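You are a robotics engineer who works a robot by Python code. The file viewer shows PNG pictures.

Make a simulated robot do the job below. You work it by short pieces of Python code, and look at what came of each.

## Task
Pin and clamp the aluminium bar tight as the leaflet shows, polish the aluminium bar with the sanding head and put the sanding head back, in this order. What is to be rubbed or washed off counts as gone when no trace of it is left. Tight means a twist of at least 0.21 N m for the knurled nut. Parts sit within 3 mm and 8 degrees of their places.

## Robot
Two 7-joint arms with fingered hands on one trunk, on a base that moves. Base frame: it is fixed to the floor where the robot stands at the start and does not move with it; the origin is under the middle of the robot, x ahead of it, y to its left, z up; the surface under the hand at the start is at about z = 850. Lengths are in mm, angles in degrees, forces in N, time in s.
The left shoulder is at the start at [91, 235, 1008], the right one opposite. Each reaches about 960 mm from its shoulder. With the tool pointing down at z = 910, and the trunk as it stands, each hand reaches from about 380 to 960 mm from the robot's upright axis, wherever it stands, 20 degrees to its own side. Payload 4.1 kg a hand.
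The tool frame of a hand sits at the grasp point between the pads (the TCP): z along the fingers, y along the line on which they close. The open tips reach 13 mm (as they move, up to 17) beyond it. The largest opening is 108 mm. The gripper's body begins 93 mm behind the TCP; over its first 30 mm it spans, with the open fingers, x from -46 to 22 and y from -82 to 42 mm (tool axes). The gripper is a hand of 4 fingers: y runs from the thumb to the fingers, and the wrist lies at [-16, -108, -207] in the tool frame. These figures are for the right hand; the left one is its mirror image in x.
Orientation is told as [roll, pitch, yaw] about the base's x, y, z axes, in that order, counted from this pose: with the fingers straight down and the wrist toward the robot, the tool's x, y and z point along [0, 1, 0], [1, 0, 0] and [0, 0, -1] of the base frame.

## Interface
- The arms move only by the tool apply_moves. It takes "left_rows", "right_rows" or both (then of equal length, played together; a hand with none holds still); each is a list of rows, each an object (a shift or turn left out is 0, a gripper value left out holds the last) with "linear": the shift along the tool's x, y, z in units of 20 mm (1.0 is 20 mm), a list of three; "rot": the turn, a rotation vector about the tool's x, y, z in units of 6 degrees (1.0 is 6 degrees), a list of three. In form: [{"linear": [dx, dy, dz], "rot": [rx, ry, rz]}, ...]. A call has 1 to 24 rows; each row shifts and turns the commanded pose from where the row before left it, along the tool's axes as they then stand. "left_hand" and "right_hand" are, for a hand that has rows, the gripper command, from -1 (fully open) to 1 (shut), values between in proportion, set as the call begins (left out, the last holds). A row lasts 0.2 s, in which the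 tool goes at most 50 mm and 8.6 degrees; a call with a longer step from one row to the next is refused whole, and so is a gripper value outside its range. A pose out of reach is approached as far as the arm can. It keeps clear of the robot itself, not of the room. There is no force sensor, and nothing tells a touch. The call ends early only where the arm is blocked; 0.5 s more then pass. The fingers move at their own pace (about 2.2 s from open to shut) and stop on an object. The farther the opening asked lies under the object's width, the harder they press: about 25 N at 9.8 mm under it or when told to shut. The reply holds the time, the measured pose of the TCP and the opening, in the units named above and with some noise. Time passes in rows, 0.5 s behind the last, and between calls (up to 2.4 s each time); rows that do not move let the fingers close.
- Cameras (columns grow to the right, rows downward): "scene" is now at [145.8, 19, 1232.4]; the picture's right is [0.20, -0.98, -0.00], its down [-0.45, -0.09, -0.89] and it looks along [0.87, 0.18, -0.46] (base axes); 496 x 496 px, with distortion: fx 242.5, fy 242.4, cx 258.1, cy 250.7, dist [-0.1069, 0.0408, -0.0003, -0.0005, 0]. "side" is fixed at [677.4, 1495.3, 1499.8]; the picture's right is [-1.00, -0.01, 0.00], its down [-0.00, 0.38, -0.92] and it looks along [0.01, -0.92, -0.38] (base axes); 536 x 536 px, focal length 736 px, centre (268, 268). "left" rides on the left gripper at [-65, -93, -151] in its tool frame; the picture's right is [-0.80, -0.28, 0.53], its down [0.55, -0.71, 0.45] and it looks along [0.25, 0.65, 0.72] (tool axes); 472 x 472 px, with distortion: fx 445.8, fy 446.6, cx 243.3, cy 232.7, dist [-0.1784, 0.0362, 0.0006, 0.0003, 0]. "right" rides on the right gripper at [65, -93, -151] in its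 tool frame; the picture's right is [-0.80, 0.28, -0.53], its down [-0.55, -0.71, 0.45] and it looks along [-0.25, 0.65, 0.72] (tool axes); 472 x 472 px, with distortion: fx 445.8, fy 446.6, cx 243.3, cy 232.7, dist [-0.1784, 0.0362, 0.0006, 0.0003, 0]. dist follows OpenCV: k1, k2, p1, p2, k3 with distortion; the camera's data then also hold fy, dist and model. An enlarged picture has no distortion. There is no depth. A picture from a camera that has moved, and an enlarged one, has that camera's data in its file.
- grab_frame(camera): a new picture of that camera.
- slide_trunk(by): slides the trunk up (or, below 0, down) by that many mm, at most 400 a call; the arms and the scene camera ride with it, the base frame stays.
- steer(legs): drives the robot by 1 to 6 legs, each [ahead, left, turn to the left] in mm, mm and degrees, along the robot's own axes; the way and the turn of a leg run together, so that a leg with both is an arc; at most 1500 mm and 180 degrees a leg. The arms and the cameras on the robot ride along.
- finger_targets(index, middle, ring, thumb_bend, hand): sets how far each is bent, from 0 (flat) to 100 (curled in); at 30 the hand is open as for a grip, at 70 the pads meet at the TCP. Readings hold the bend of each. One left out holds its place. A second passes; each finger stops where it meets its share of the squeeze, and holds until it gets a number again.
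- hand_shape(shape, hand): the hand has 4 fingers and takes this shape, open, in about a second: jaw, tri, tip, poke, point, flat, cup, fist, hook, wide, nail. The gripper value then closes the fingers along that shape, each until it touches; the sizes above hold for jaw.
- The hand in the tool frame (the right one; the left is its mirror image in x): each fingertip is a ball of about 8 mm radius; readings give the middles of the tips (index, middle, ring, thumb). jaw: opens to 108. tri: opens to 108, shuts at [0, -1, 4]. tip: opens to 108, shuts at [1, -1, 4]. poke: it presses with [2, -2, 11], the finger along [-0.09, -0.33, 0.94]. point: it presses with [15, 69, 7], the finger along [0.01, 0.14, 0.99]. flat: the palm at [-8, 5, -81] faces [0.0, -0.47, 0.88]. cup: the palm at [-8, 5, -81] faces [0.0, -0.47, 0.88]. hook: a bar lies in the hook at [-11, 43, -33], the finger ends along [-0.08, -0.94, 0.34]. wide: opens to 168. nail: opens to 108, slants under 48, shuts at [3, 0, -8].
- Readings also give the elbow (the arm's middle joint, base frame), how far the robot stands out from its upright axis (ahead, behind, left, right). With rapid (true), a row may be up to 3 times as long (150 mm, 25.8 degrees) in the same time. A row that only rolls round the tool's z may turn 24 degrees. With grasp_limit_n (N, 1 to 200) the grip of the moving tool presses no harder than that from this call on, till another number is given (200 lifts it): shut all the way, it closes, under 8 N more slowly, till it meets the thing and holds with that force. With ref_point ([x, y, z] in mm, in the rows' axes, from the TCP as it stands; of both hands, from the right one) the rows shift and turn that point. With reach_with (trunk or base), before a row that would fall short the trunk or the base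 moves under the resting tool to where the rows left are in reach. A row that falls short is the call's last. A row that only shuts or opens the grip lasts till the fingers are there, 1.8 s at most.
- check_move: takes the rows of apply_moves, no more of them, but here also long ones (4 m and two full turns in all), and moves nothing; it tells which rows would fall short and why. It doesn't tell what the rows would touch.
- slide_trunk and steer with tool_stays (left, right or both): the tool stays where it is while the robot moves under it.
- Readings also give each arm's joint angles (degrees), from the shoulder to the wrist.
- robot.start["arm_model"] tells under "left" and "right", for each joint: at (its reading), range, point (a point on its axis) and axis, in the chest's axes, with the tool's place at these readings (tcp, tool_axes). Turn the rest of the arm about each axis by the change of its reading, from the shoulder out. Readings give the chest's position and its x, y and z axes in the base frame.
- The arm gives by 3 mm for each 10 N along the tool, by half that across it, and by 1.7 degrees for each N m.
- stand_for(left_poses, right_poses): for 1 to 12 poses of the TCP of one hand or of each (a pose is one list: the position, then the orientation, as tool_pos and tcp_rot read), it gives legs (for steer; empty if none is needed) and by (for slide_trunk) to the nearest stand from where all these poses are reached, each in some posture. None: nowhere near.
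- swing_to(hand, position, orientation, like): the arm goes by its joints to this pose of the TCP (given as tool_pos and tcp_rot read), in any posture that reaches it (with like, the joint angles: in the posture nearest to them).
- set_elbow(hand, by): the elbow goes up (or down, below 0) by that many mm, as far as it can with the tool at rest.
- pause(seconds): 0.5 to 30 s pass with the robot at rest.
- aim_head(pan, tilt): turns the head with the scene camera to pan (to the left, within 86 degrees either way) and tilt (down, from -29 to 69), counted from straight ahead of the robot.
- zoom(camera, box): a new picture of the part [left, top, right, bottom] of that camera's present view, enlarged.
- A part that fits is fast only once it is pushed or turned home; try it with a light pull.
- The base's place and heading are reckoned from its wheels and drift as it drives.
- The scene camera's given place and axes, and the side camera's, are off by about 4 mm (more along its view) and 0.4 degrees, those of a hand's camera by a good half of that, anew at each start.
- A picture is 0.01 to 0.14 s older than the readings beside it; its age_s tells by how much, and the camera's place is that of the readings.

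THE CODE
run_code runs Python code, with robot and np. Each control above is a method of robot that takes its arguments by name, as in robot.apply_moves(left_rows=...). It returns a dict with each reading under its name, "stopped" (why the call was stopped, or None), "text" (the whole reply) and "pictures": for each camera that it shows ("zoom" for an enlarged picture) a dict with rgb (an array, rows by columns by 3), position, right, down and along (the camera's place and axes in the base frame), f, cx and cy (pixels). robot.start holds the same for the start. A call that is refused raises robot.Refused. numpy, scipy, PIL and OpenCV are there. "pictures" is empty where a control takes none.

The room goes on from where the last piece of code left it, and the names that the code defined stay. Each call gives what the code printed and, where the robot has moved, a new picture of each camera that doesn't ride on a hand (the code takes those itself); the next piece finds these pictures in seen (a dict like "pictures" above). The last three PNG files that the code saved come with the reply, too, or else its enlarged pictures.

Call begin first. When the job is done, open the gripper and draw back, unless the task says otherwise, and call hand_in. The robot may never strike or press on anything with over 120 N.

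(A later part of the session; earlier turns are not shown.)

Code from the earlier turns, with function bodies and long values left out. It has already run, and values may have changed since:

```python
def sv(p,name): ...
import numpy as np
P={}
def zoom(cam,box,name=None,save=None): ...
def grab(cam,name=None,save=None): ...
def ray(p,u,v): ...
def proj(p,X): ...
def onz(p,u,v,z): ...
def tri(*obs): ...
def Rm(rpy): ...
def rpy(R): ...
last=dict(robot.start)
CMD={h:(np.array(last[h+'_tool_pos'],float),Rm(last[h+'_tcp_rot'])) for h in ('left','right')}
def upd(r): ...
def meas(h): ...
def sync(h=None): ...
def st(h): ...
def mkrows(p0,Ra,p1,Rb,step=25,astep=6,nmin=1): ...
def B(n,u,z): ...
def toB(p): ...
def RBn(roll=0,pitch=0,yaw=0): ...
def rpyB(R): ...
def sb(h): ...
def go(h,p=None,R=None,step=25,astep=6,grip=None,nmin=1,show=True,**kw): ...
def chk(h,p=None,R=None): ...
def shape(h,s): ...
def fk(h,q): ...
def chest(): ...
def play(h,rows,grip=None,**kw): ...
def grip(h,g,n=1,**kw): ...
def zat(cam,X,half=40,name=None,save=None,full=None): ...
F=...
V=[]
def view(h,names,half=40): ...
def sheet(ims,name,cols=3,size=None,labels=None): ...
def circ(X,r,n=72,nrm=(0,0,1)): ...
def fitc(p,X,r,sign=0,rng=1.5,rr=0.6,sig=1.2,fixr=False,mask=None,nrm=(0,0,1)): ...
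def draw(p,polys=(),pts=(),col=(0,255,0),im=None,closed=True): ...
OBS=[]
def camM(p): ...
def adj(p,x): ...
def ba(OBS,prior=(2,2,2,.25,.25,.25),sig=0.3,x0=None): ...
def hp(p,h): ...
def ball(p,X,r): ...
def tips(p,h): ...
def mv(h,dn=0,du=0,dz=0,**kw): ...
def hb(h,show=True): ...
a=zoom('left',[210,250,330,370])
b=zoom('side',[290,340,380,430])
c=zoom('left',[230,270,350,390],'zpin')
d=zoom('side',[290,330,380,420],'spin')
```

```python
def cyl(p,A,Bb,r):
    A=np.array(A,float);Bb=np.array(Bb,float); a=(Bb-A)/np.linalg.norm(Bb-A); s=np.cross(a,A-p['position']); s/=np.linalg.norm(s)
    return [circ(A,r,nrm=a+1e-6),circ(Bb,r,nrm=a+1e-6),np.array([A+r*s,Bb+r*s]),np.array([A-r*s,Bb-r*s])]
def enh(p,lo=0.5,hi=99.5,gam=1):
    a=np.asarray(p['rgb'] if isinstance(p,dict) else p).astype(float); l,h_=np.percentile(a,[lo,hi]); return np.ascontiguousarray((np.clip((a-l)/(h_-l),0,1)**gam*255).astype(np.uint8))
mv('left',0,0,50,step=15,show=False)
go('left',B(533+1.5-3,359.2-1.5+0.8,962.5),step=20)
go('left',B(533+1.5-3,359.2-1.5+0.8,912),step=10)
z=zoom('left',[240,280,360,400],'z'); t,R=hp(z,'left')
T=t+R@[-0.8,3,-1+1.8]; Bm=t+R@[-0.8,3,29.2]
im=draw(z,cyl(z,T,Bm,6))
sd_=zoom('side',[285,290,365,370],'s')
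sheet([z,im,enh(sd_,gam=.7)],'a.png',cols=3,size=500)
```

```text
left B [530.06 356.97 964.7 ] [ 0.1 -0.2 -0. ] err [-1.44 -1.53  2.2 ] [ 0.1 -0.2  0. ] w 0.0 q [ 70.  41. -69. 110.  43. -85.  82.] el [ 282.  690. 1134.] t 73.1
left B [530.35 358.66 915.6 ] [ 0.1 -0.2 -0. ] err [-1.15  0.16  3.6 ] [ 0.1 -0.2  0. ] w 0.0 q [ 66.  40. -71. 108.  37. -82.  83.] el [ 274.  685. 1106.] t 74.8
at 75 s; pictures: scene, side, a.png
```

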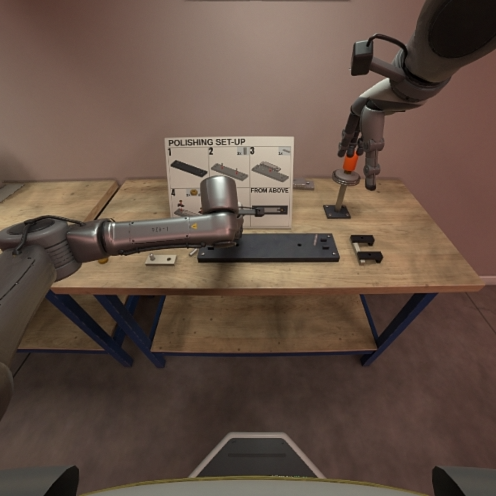

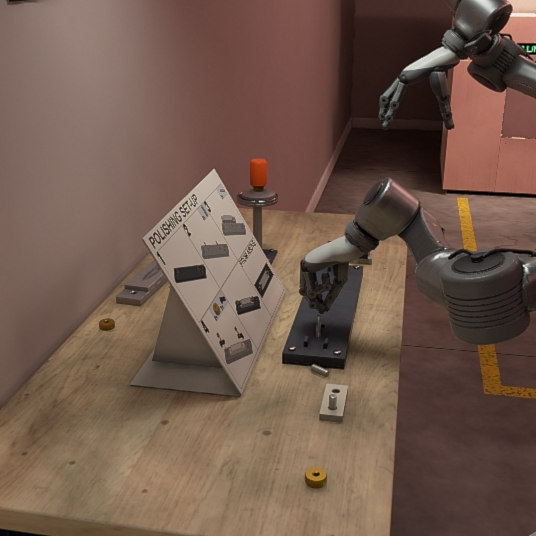

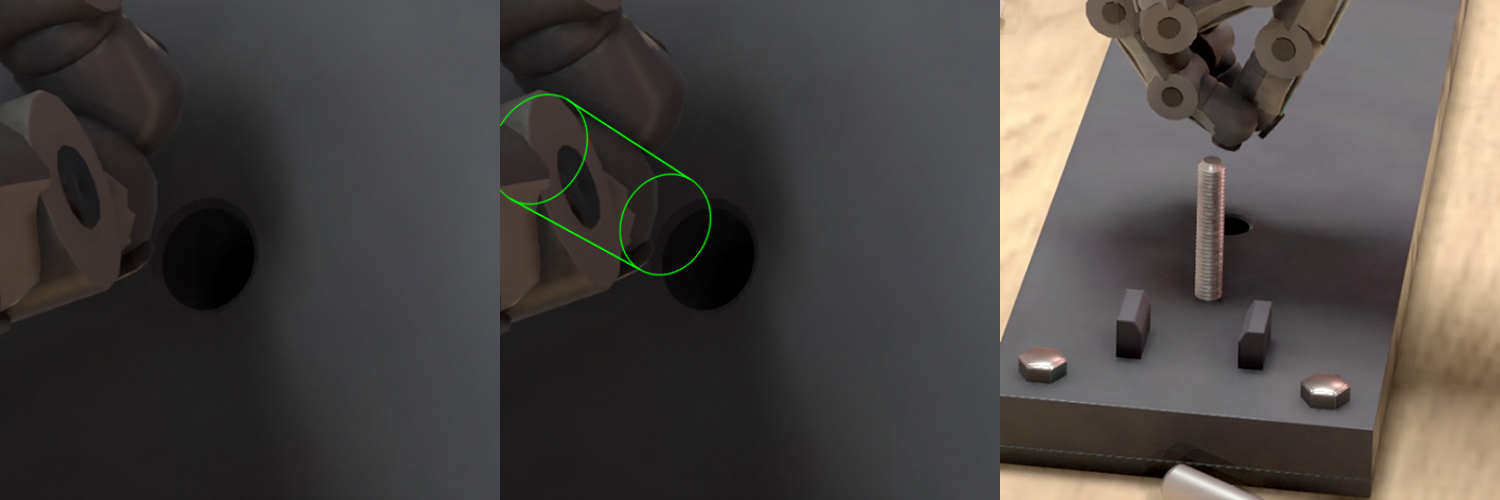

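```python
mv('left',0,0,70,step=20)
shape('left','tip')
go('left',B(470,520,980),RBn())
for g in [0.4,0.7,0.85,1.0]:
    grip('left',g); grip('left',g,3)
a=grab('left','a'); b=zoom('side',[280,300,380,400],'b'); c=zoom('left',[200,240,340,380])
sheet([a,b,c],'a.png',cols=3,size=500)
```

```text
left B [530.69 357.4  983.5 ] [-0.  -0.2  0. ] err [-0.81 -1.1   1.5 ] [ 0.  -0.2 -0. ] w 0.0 q [ 71.  42. -67. 111.  44. -87.  82.] el [ 284.  687. 1145.] t 76.1
[[-1.2, 58.7, 4.2], [8.9, -4.8, -49.0], [27.3, -8.0, -61.7], [6.6, -59.2, 2.7]] 100.4 [31.0, 92.0, 96.0, 31.0]
left B [467.9  520.57 981.6 ] [-0.  -0.2  0. ] err [-2.1   0.57  1.6 ] [ 0.  -0.2 -0. ] w 100.3 q [ 60.  67. -62. 129.  46. -78.  77.] el [ 176.  830. 1164.] t 79.1
grip 0.4 w 32.3 [[-0.4, 22.2, 4.2], [8.2, -3.9, -51.1], [27.1, -8.0, -60.0], [1.4, -23.5, 3.2]] [59.0, 93.0, 95.0, 57.0]
grip 0.4 w 32.9 [[0.9, 24.4, 4.2], [8.2, -3.9, -51.1], [26.6, -7.4, -60.3], [2.2, -24.8, 3.3]] [57.0, 93.0, 95.0, 57.0]
grip 0.7 w 17.2 [[0.1, 15.3, 4.2], [10.2, -4.0, -49.9], [26.6, -7.4, -60.3], [-0.2, -17.3, 3.0]] [64.0, 93.0, 95.0, 63.0]
grip 0.7 w 17.0 [[-1.1, 14.8, 4.0], [10.2, -4.0, -49.9], [26.6, -7.4, -60.3], [-0.2, -17.3, 3.0]] [64.0, 93.0, 95.0, 63.0]
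grip 0.85 w 6.6 [[-1.7, 11.1, 4.1], [8.7, -3.6, -50.9], [26.5, -7.5, -59.8], [-0.6, -11.7, 3.8]] [67.0, 93.0, 95.0, 68.0]
grip 0.85 w 7.9 [[-1.7, 11.1, 4.1], [8.7, -3.6, -50.9], [26.5, -7.5, -59.8], [0.2, -12.6, 3.4]] [67.0, 93.0, 95.0, 67.0]
grip 1.0 w 0.0 [[-1.6, 6.0, 4.0], [9.1, -4.5, -52.5], [27.2, -6.6, -61.3], [-2.0, -5.9, 2.6]] [70.0, 94.0, 96.0, 70.0]
grip 1.0 w 0.0 [[-3.0, 5.7, 3.0], [9.3, -3.3, -62.7], [26.5, -4.4, -69.9], [-2.3, -4.9, 3.2]] [70.0, 100.0, 100.0, 70.0]
at 88 s; pictures: scene, side, a.png
```

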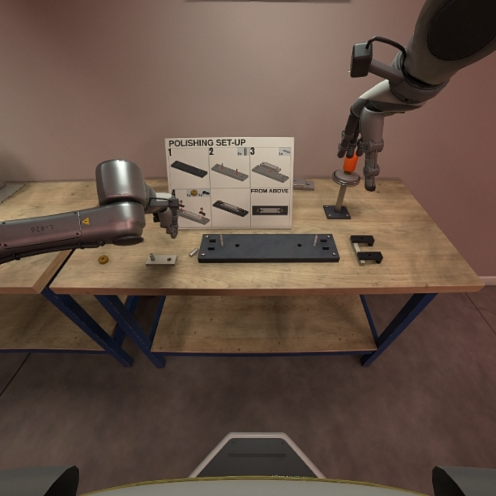

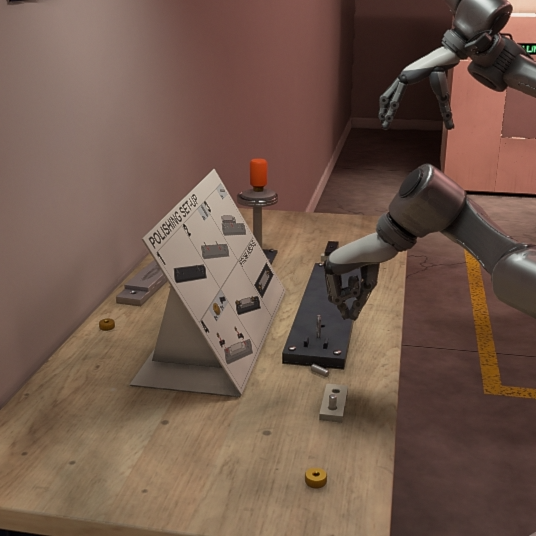

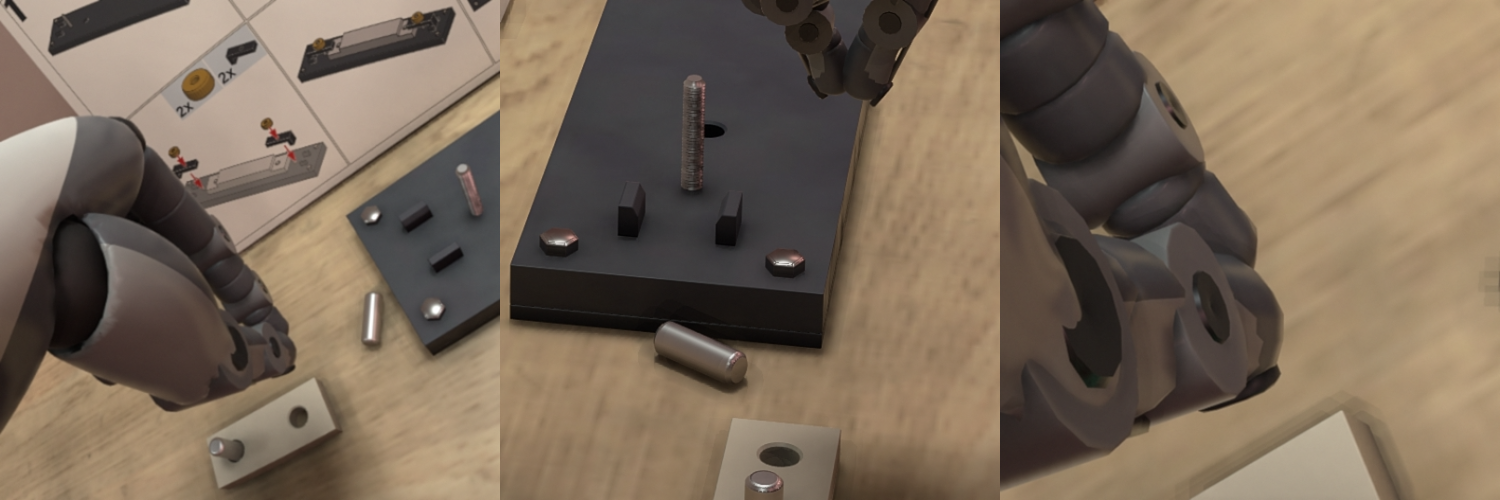

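```python
grip('left',0.45,3)
go('left',B(480.3+1.5,616.3-1.5+0.7,960),RBn(),step=20,show=False)
go('left',B(480.3+1.5,616.3-1.5+0.7,881.5),step=10)
grip('left',0.62,3)
def feat_tool(h,p,X0,r,ztool=None,**kw):
    c,r,s=fitc(p,X0,r,**kw); t,R=hp(p,h); return c,R.T@(c-t),r,s
z=zoom('left',[210,250,330,370],'z'); t,R=hp(z,'left')
c,ct,r,s=feat_tool('left',z,t+R@[-0.7,0,-2.1],4.1,rng=2.5,rr=.3); print(toB(c),ct,r,s)
im=draw(z,[circ(c,r)]+[ball(z,X,7.5) for X in tips(z,'left')])
b=zoom('side',[290,350,380,440]); c_=zoom('scene',[130,230,180,280])
sheet([im,b,c_],'a.png',cols=3,size=500)
```

```text
grip 0.45 w 29.6 [[0.3, 21.3, 3.9], [9.0, -4.4, -50.7], [26.8, -7.9, -60.2], [1.3, -23.5, 3.3]] [59.0, 93.0, 95.0, 59.0]
left B [479.67 616.53 883.  ] [ 0.  -0.1 -0. ] err [-2.13  1.03  1.5 ] [ 0.  -0.1 -0. ] w 29.6 q [ 47.  72. -64. 119.  38. -60.  71.] el [ 119.  865. 1136.] t 93.8
grip 0.62 w 18.1 [[0.1, 18.1, 5.0], [9.0, -4.4, -50.7], [27.0, -6.6, -59.8], [0.8, -19.5, 3.3]] [61.0, 93.0, 95.0, 64.0]
[480.54 616.58 886.32] [ 0.28 -0.06 -2.1 ] 4.013092833045521 0.5604103339892905
at 95 s; pictures: scene, side, a.png
```

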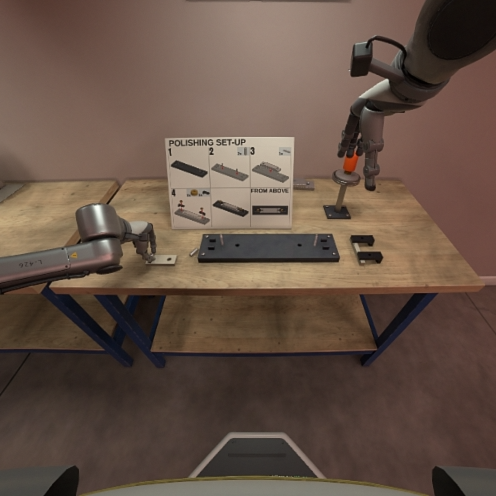

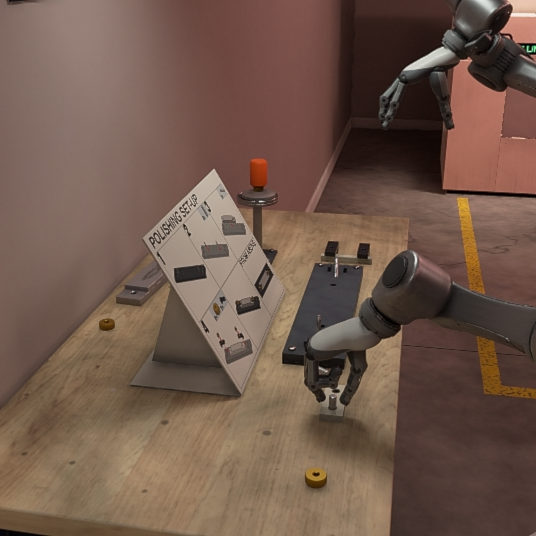

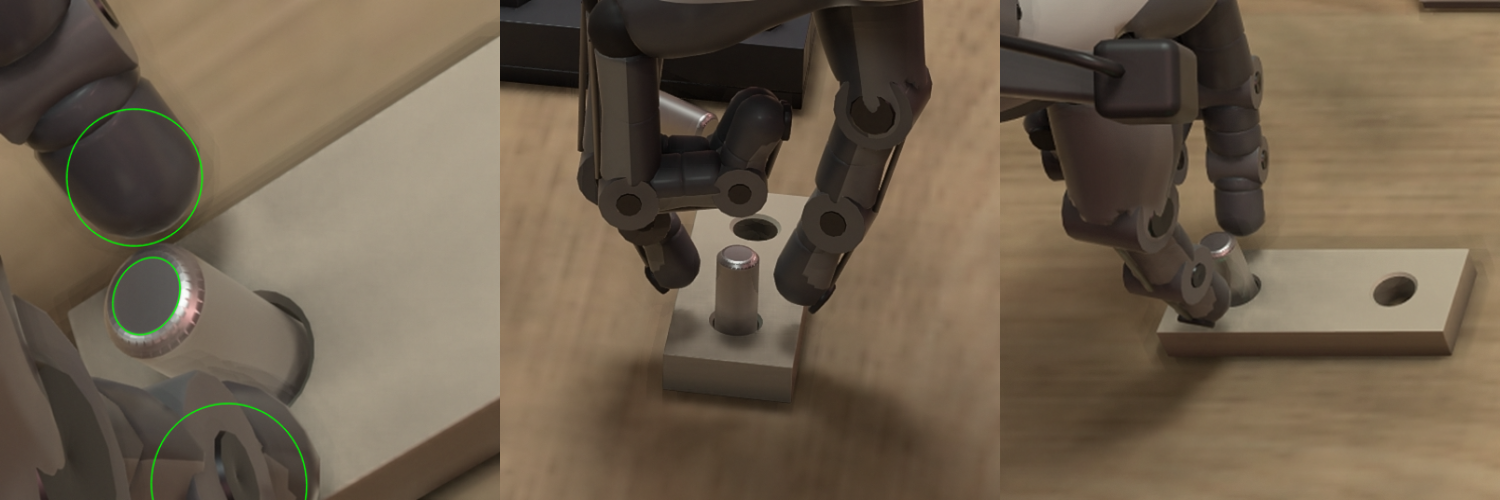

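```python
mv('left',0,0.6,0)
grip('left',1.0,grasp_limit_n=6); grip('left',1.0,3)
ims=[zoom('left',[210,250,330,370]),zoom('side',[290,350,380,440])]
mv('left',0,0,4,step=2); print(last['left_fingertips'])
ims+=[zoom('left',[210,250,330,370]),zoom('side',[290,350,380,440])]
upd(robot.pause(seconds=10)); print(last['left_fingertips'],last['left_gripper_width'])
ims+=[zoom('left',[210,250,330,370]),zoom('side',[290,350,380,440])]
sheet(ims[0::2]+ims[1::2],'a.png',cols=3,size=472)
```

```text
left B [479.65 616.62 883.4 ] [-0.  -0.2  0. ] err [-2.15  0.52  1.9 ] [ 0.  -0.2 -0. ] w 18.0 q [ 47.  72. -64. 119.  38. -60.  71.] el [ 119.  865. 1136.] t 95.4
grip 1.0 w 8.0 [[-1.2, 11.0, 3.7], [8.4, -4.1, -56.9], [26.6, -6.8, -65.3], [0.0, -11.9, 2.9]] [67.0, 97.0, 98.0, 68.0]
grip 1.0 w 9.4 [[-1.5, 11.9, 4.3], [9.3, -3.8, -62.8], [26.1, -5.2, -70.4], [0.0, -11.9, 2.9]] [67.0, 100.0, 100.0, 67.0]
left B [480.85 616.24 887.9 ] [-0.  -0.2  0. ] err [-0.95  0.14  2.4 ] [ 0.  -0.2 -0. ] w 10.0 q [ 47.  73. -64. 120.  38. -60.  71.] el [ 120.  862. 1139.] t 98.3
[[-2.1, 11.8, 4.5], [9.3, -3.8, -62.8], [26.1, -5.2, -70.4], [0.0, -11.9, 2.9]]
[[-2.1, 11.8, 4.5], [9.3, -3.8, -62.8], [26.1, -5.2, -70.4], [0.0, -11.9, 2.9]] 10.0
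at 108 s; pictures: scene, side, a.png
```

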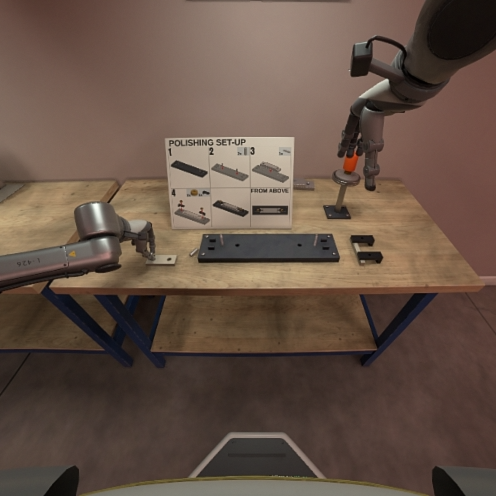

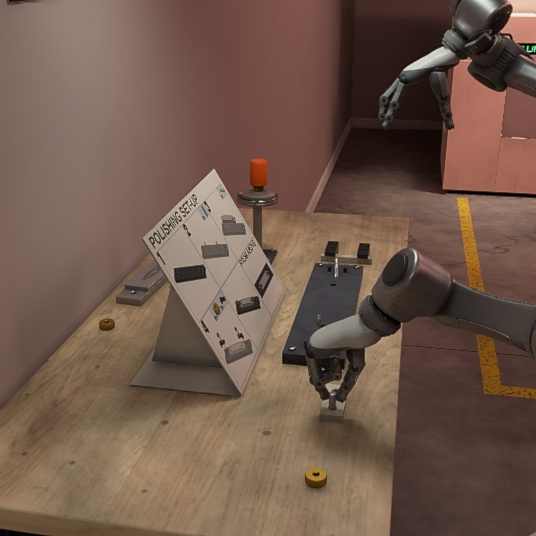

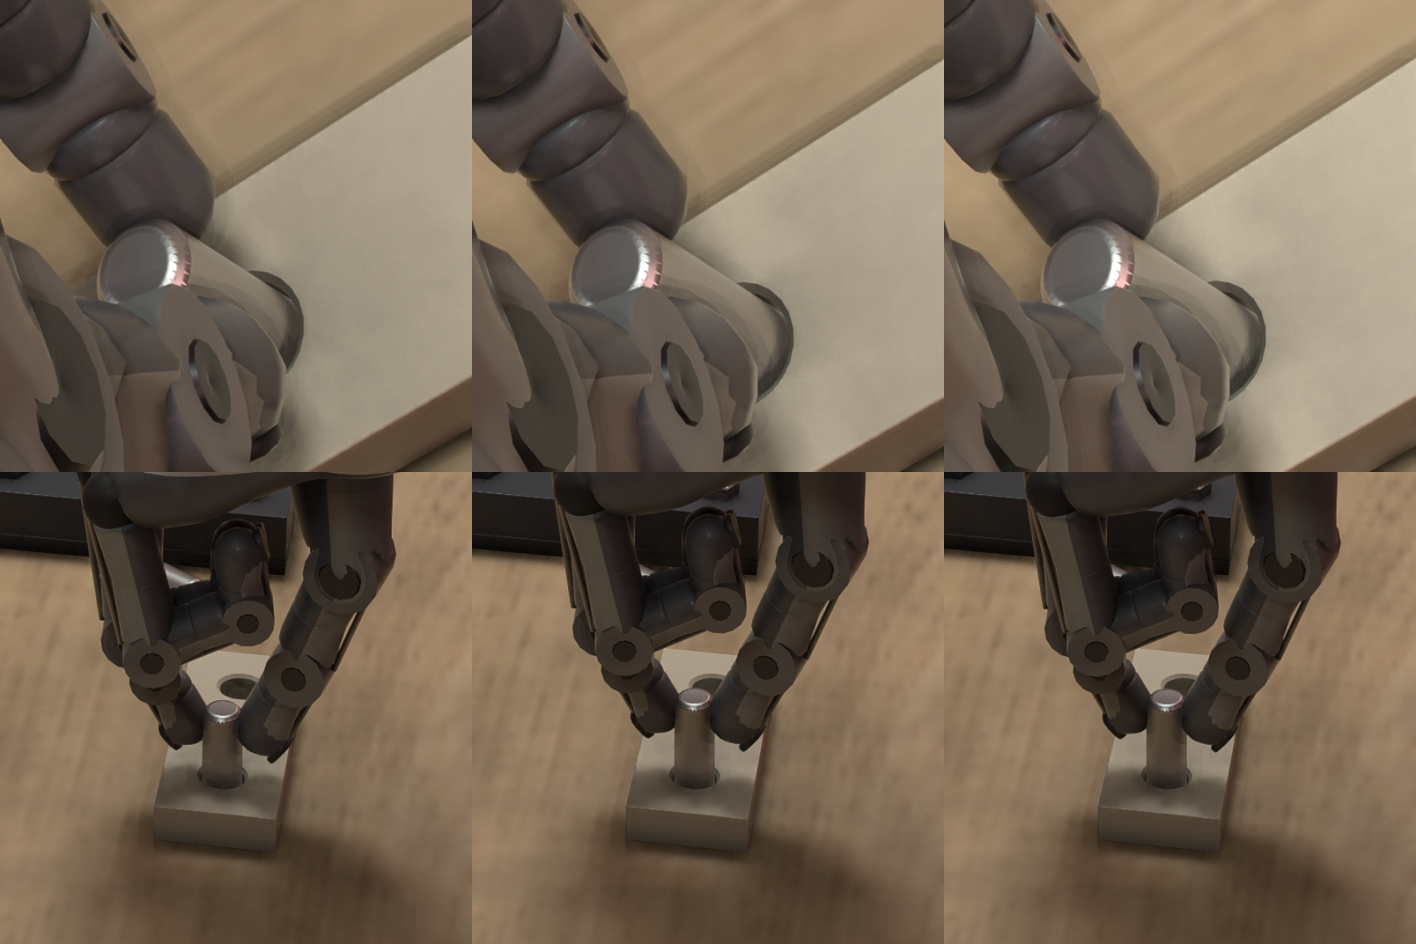

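```python
go('right',B(420,-120,1210),RBn(0,0,0))
mv('left',0,0,14,step=3); 
ims=[zoom('left',[220,260,340,380]),zoom('side',[290,350,380,440])]
upd(robot.pause(seconds=8)); print(last['left_fingertips'],last['left_gripper_width'])
ims+=[zoom('left',[220,260,340,380],'zpin'),zoom('side',[290,350,380,440],'spin')]
sheet(ims[0::2]+ims[1::2],'a.png',cols=2,size=472)
chk('left',B(533,165,960),RBn())
```

```text
right B [ 419.08 -121.75 1209.9 ] [0. 0. 0.] err [-0.92 -1.75 -0.1 ] [0. 0. 0.] w 107.5 q [  63.   93.  -32.   97.  -91.   82. -156.] el [  53. -298. 1285.] t 111.3
left B [479.82 615.23 901.  ] [ 0.1 -0.2 -0. ] err [-1.98 -0.87  1.5 ] [ 0.1 -0.2  0. ] w 9.3 q [ 48.  74. -63. 120.  40. -61.  70.] el [ 120.  865. 1147.] t 112.6
[[-1.1, 11.1, 3.5], [9.3, -3.8, -62.8], [26.3, -4.3, -71.0], [0.0, -11.9, 2.9]] 9.3
every row is in reach
left fingertips at the last pose, as now bent (base frame): [[564.0, 59.0, 958.0], [552.0, 71.0, 1025.0], [555.0, 89.0, 1033.0], [542.0, 64.0, 959.0]]
at 121 s; pictures: scene, side, a.png
```

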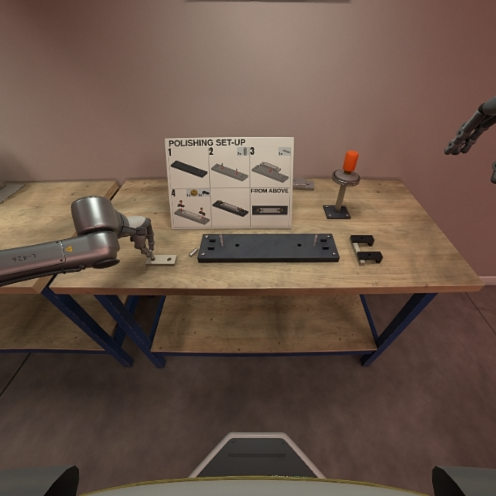

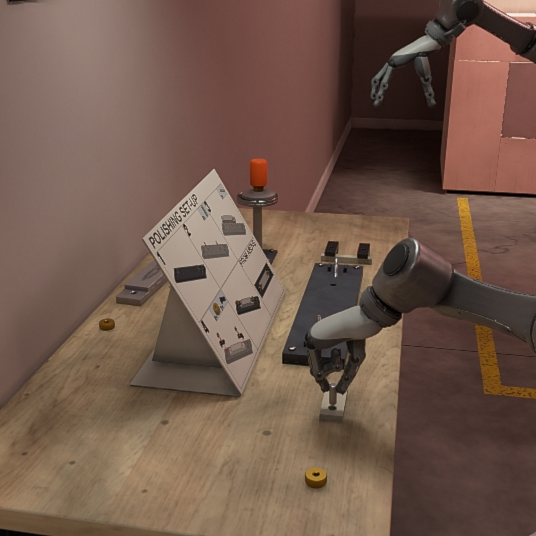

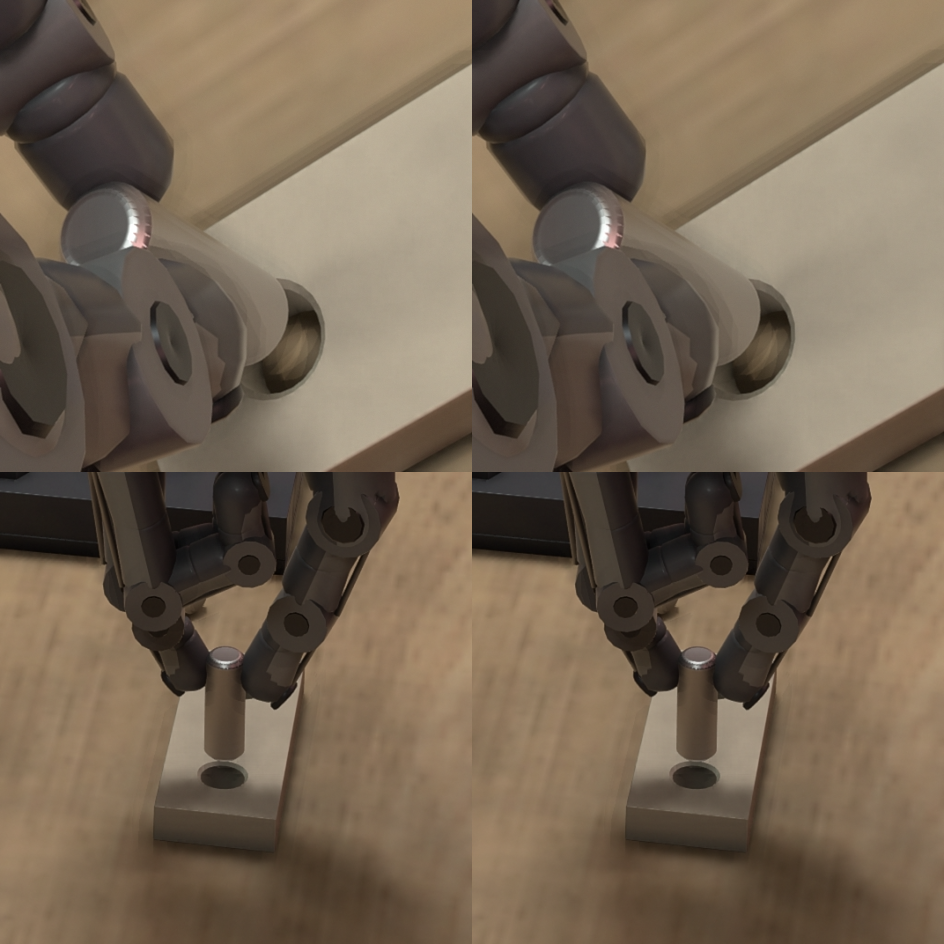

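```python
mv('left',0,0,55,step=8,show=False); print(last['left_gripper_width'])
go('left',B(510,450,954),step=10); print(last['left_gripper_width'])
a=zoom('left',[220,260,340,380])
if last['left_gripper_width']>7:
    go('left',B(533+1.5,164.5-1,954),step=12)
    b=zoom('left',[220,260,340,380])
    go('left',B(533+1.5,164.5-1,912),step=6)
    c=zoom('left',[240,280,360,400],'z')
    sd_=zoom('side',[295,235,375,315],'s')
    sheet([a,b,enh(c,gam=.7),enh(sd_,gam=.7)],'a.png',cols=2,size=500)
```

```text
9.3
left B [510.45 450.86 955.4 ] [ 0.1 -0.2 -0. ] err [0.45 0.86 1.4 ] [ 0.1 -0.2  0. ] w 9.3 q [ 63.  54. -65. 118.  42. -81.  79.] el [ 233.  765. 1136.] t 127.1
9.3
left B [535.04 165.05 956.8 ] [ 0.1 -0.1 -0. ] err [0.54 1.55 2.8 ] [ 0.1 -0.1  0. ] w 9.3 q [ 78.  15. -72.  88.  41. -88.  87.] el [ 315.  505. 1128.] t 132.3
left B [533.6  164.06 914.4 ] [ 0.1 -0.2 -0. ] err [-0.9   0.56  2.4 ] [ 0.1 -0.2  0. ] w 9.3 q [ 75.  14. -75.  86.  38. -85.  88.] el [ 313.  506. 1110.] t 134.4
at 134 s; pictures: scene, side, a.png
```

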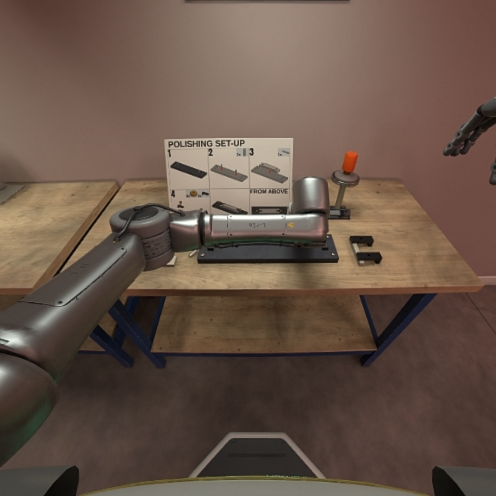

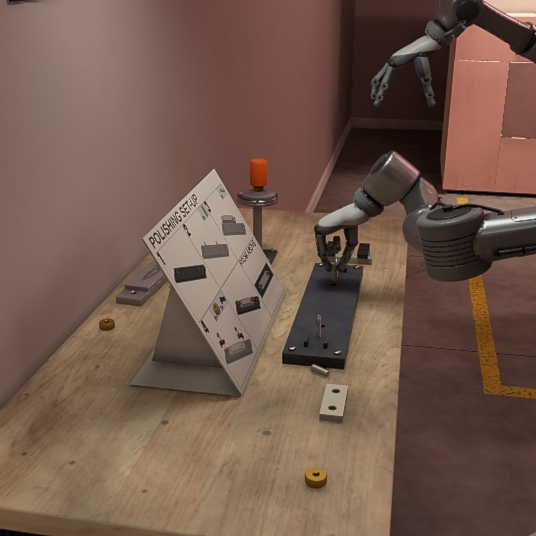

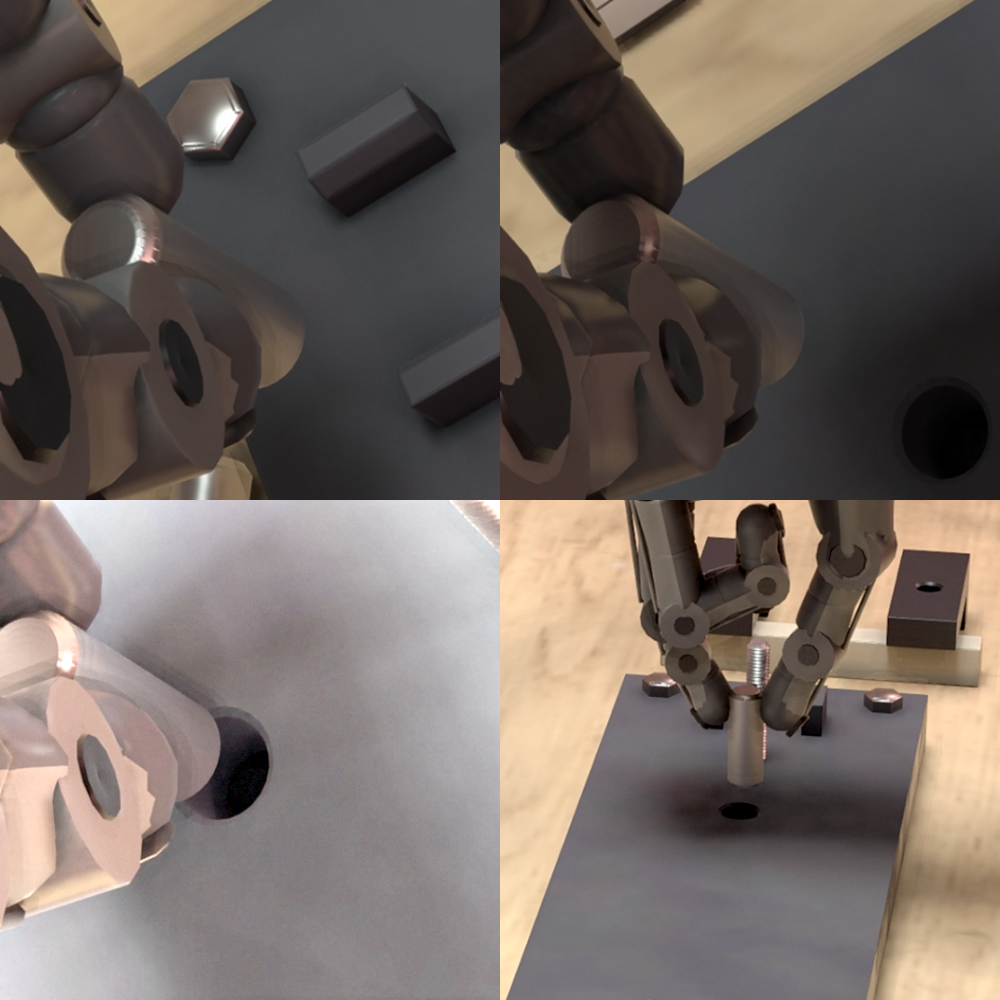

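```python
z=P['z']; t,R=hp(z,'left')
cp,ctp,r,s=feat_tool('left',z,t+R@[-0.5,0,28.3],6.0,rng=2,fixr=True,mask=lambda a:(a[:,0]>172)); print('pin',ctp,s)
ch,cth,rh,s=feat_tool('left',z,t+R@[0,2,42],6.2,rng=3,fixr=True,sign=1,mask=lambda a:(a[:,0]>215)|(a[:,1]>290)); print('hole',cth,s)
im0=draw(z,[circ(cp,6),circ(ch,6.2)],im=enh(z,gam=.7))
mv('left',1.7,0.3,-8,step=3)
z=zoom('left',[250,290,330,370],'z'); sd_=zoom('side',[305,252,365,312],'s')
sheet([im0,enh(z,gam=.7),enh(sd_,gam=.6)],'a.png',cols=3,size=536)
```

```text
pin [-0.94 -0.98 28.3 ] 0.8607218236951397
hole [-1.12  0.76 42.  ] 0.7351845096552289
left B [536.72 165.88 905.6 ] [ 0.1 -0.2 -0. ] err [0.52 2.08 1.6 ] [ 0.1 -0.2  0. ] w 9.3 q [ 75.  14. -76.  85.  37. -84.  88.] el [ 308.  503. 1105.] t 135.2
at 135 s; pictures: scene, side, a.png
```

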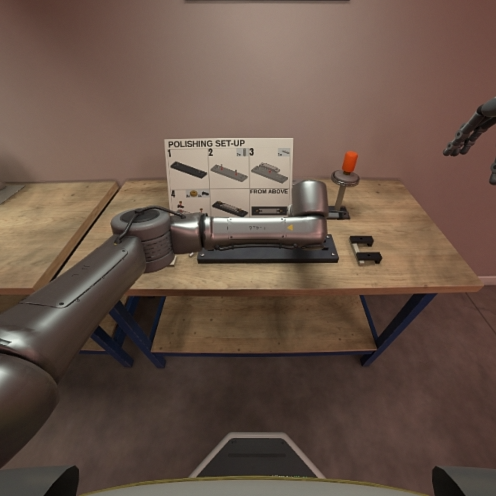

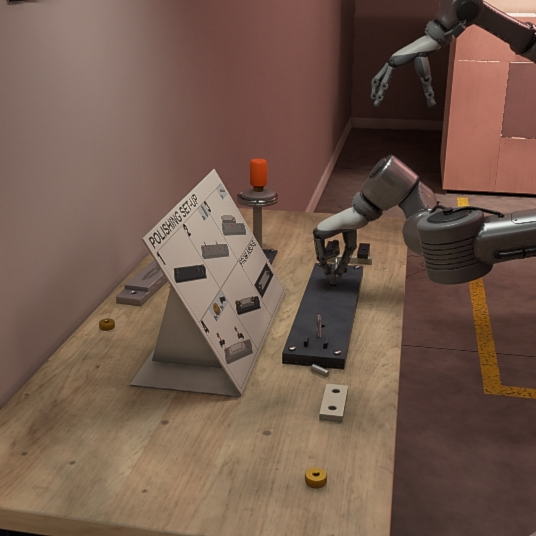

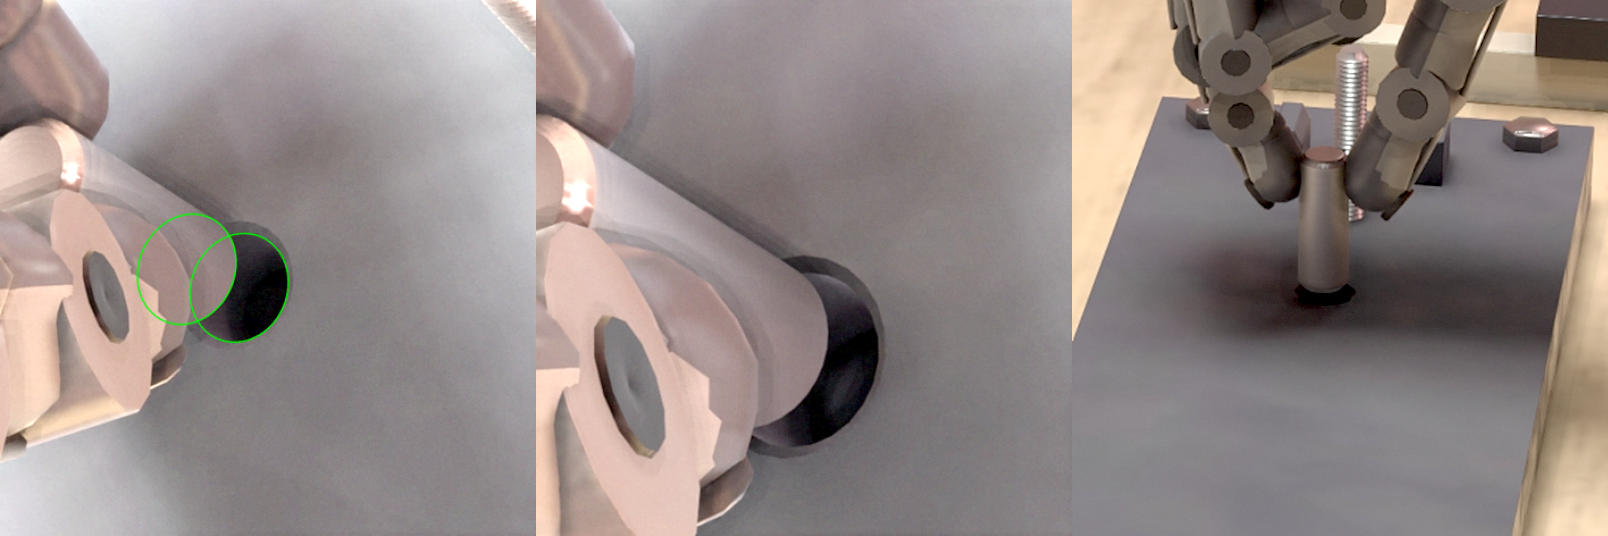

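```python
t,R=hp(z,'left')
cp,ctp,r,s=feat_tool('left',z,t+R@[-0.9,-1,28.3],6.0,rng=1,fixr=True,mask=lambda a:(a[:,0]>200)); print('pin',ctp,s)
ch,cth,rh,s=feat_tool('left',z,t+R@[-1,-1,34],6.2,rng=1.5,fixr=True,sign=1,mask=lambda a:(a[:,0]>265)|(a[:,1]>380)); print('hole',cth,s)
d=toB(ch-cp); print(d)
mv('left',-0.5,float(np.clip(d[1],-1,1)),0,show=False)
ims=[]
for dz in (-5,-5):
    mv('left',0,0,dz,step=1); print(last['left_fingertips'])
    ims+=[enh(zoom('left',[230,270,330,370]),gam=.7),enh(zoom('side',[305,252,365,312]),gam=.6)]
sheet(ims,'a.png',cols=2,size=472)
```

```text
pin [-1.01 -0.99 28.3 ] 0.9792993442298265
hole [-2.02 -1.11 34.  ] 0.5709867393258624
[-0.1  -0.99 -5.7 ]
left B [536.8  163.86 900.7 ] [ 0.1 -0.2 -0. ] err [1.1  1.06 1.7 ] [ 0.1 -0.2  0. ] w 9.3 q [ 74.  13. -76.  84.  37. -83.  88.] el [ 310.  503. 1101.] t 137.1
[[-1.1, 11.1, 3.5], [9.3, -3.8, -62.8], [26.3, -4.3, -71.0], [0.0, -11.9, 2.9]]
left B [536.23 164.16 896.3 ] [ 0.1 -0.2 -0. ] err [0.53 1.36 2.3 ] [ 0.1 -0.2  0. ] w 9.3 q [ 74.  13. -76.  84.  36. -83.  88.] el [ 307.  504. 1098.] t 138.4
[[-1.1, 11.1, 3.5], [9.3, -3.8, -62.8], [26.3, -4.3, -71.0], [0.0, -11.9, 2.9]]
at 138 s; pictures: scene, side, a.png
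```

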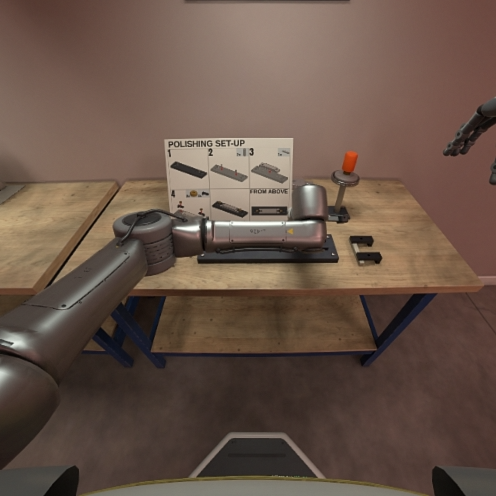

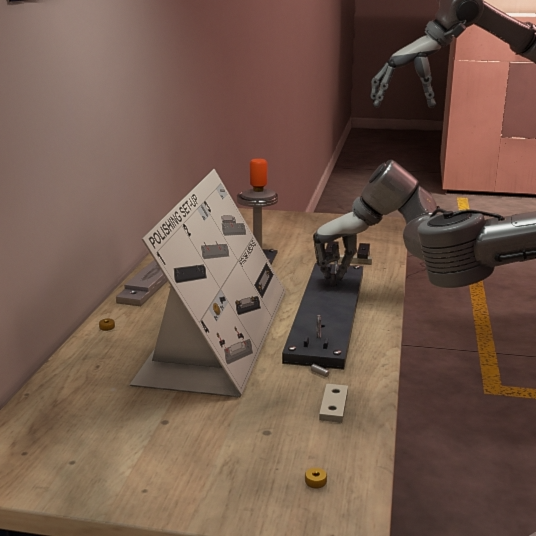

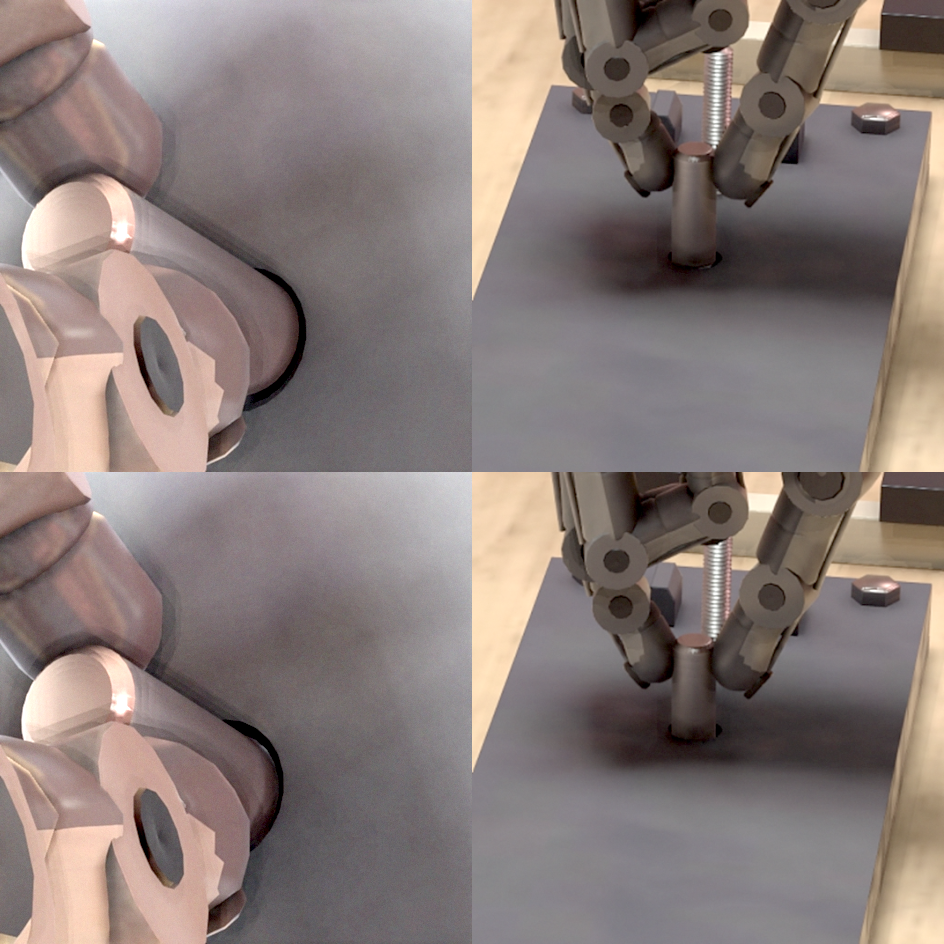

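```python
mv('left',0,0,-7,step=1); print(last['left_fingertips'])
ims=[enh(zoom('left',[220,260,320,360]),gam=.7),enh(zoom('side',[305,252,365,312]),gam=.6)]
grip('left',0.6); grip('left',0.6,3)
ims+=[enh(zoom('left',[220,260,320,360],'z'),gam=.7),enh(zoom('side',[305,252,365,312],'s'),gam=.6)]
sheet(ims,'a.png',cols=2,size=472)
```

```text
left B [535.49 164.32 889.4 ] [ 0.1 -0.2 -0. ] err [-0.21  1.52  2.4 ] [ 0.1 -0.2  0. ] w 9.3 q [ 74.  13. -76.  84.  36. -82.  88.] el [ 307.  504. 1092.] t 140.0
[[-1.1, 11.1, 3.5], [9.3, -3.8, -62.8], [26.3, -4.3, -71.0], [0.0, -11.9, 2.9]]
grip 0.6 w 20.5 [[-0.3, 17.6, 3.8], [8.7, -4.2, -51.9], [26.9, -7.9, -60.9], [1.3, -19.3, 3.2]] [61.0, 94.0, 96.0, 63.0]
grip 0.6 w 20.7 [[-0.3, 17.6, 3.8], [10.8, -3.7, -51.1], [27.2, -6.5, -59.8], [1.3, -19.3, 3.2]] [61.0, 93.0, 95.0, 63.0]
at 142 s; pictures: scene, side, a.png
```

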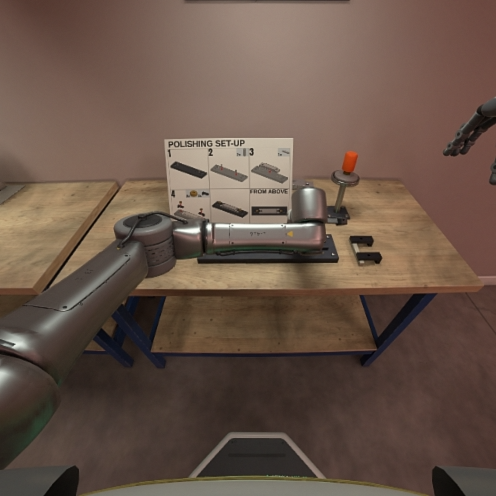

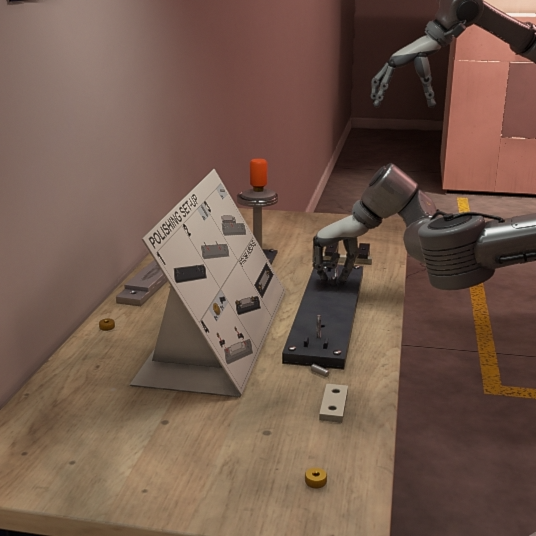

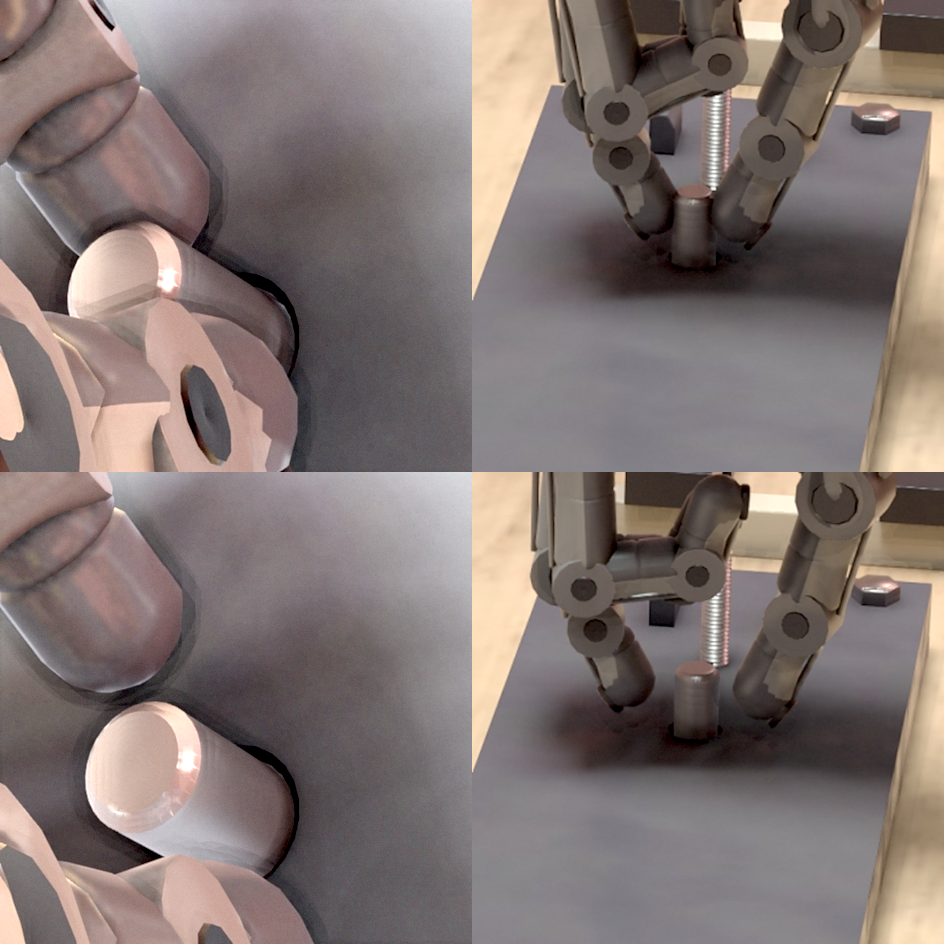

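```python
mv('left',0,0,25,step=8)
ims=[]
for i in (5,7):
    p=V[i]['z']['holeL']; uv=[o[3] for o in OBS if o[0]=='holeL' and o[1]==i][0]; c=onz(p,*uv,872.3)
    im=enh(p,gam=.5)
    for d,col in ((12,(255,0,0)),(14,(0,255,0)),(16,(0,120,255)),(18,(255,255,0))):
        im=draw(p,[circ(c-[0,0,d-0.7],6.2)],col=col,im=im)
    u,v=np.round(uv).astype(int); ims.append(im[v-80:v+120,u-80:u+120]); ims.append(enh(p,gam=.5)[v-80:v+120,u-80:u+120])
s=zoom('side',[305,252,365,312],'s')
ims.append(enh(s,gam=.6)); z=zoom('left',[270,290,350,370],'z'); ims.append(enh(z,gam=.7))
sheet(ims,'a.png',cols=3,size=536)
```

```text
left B [534.23 163.47 913.6 ] [ 0.1 -0.3 -0. ] err [-1.47  0.66  1.6 ] [ 0.1 -0.3  0. ] w 20.7 q [ 76.  14. -75.  86.  38. -84.  88.] el [ 315.  504. 1111.] t 143.4
at 143 s; pictures: scene, side, a.png
```

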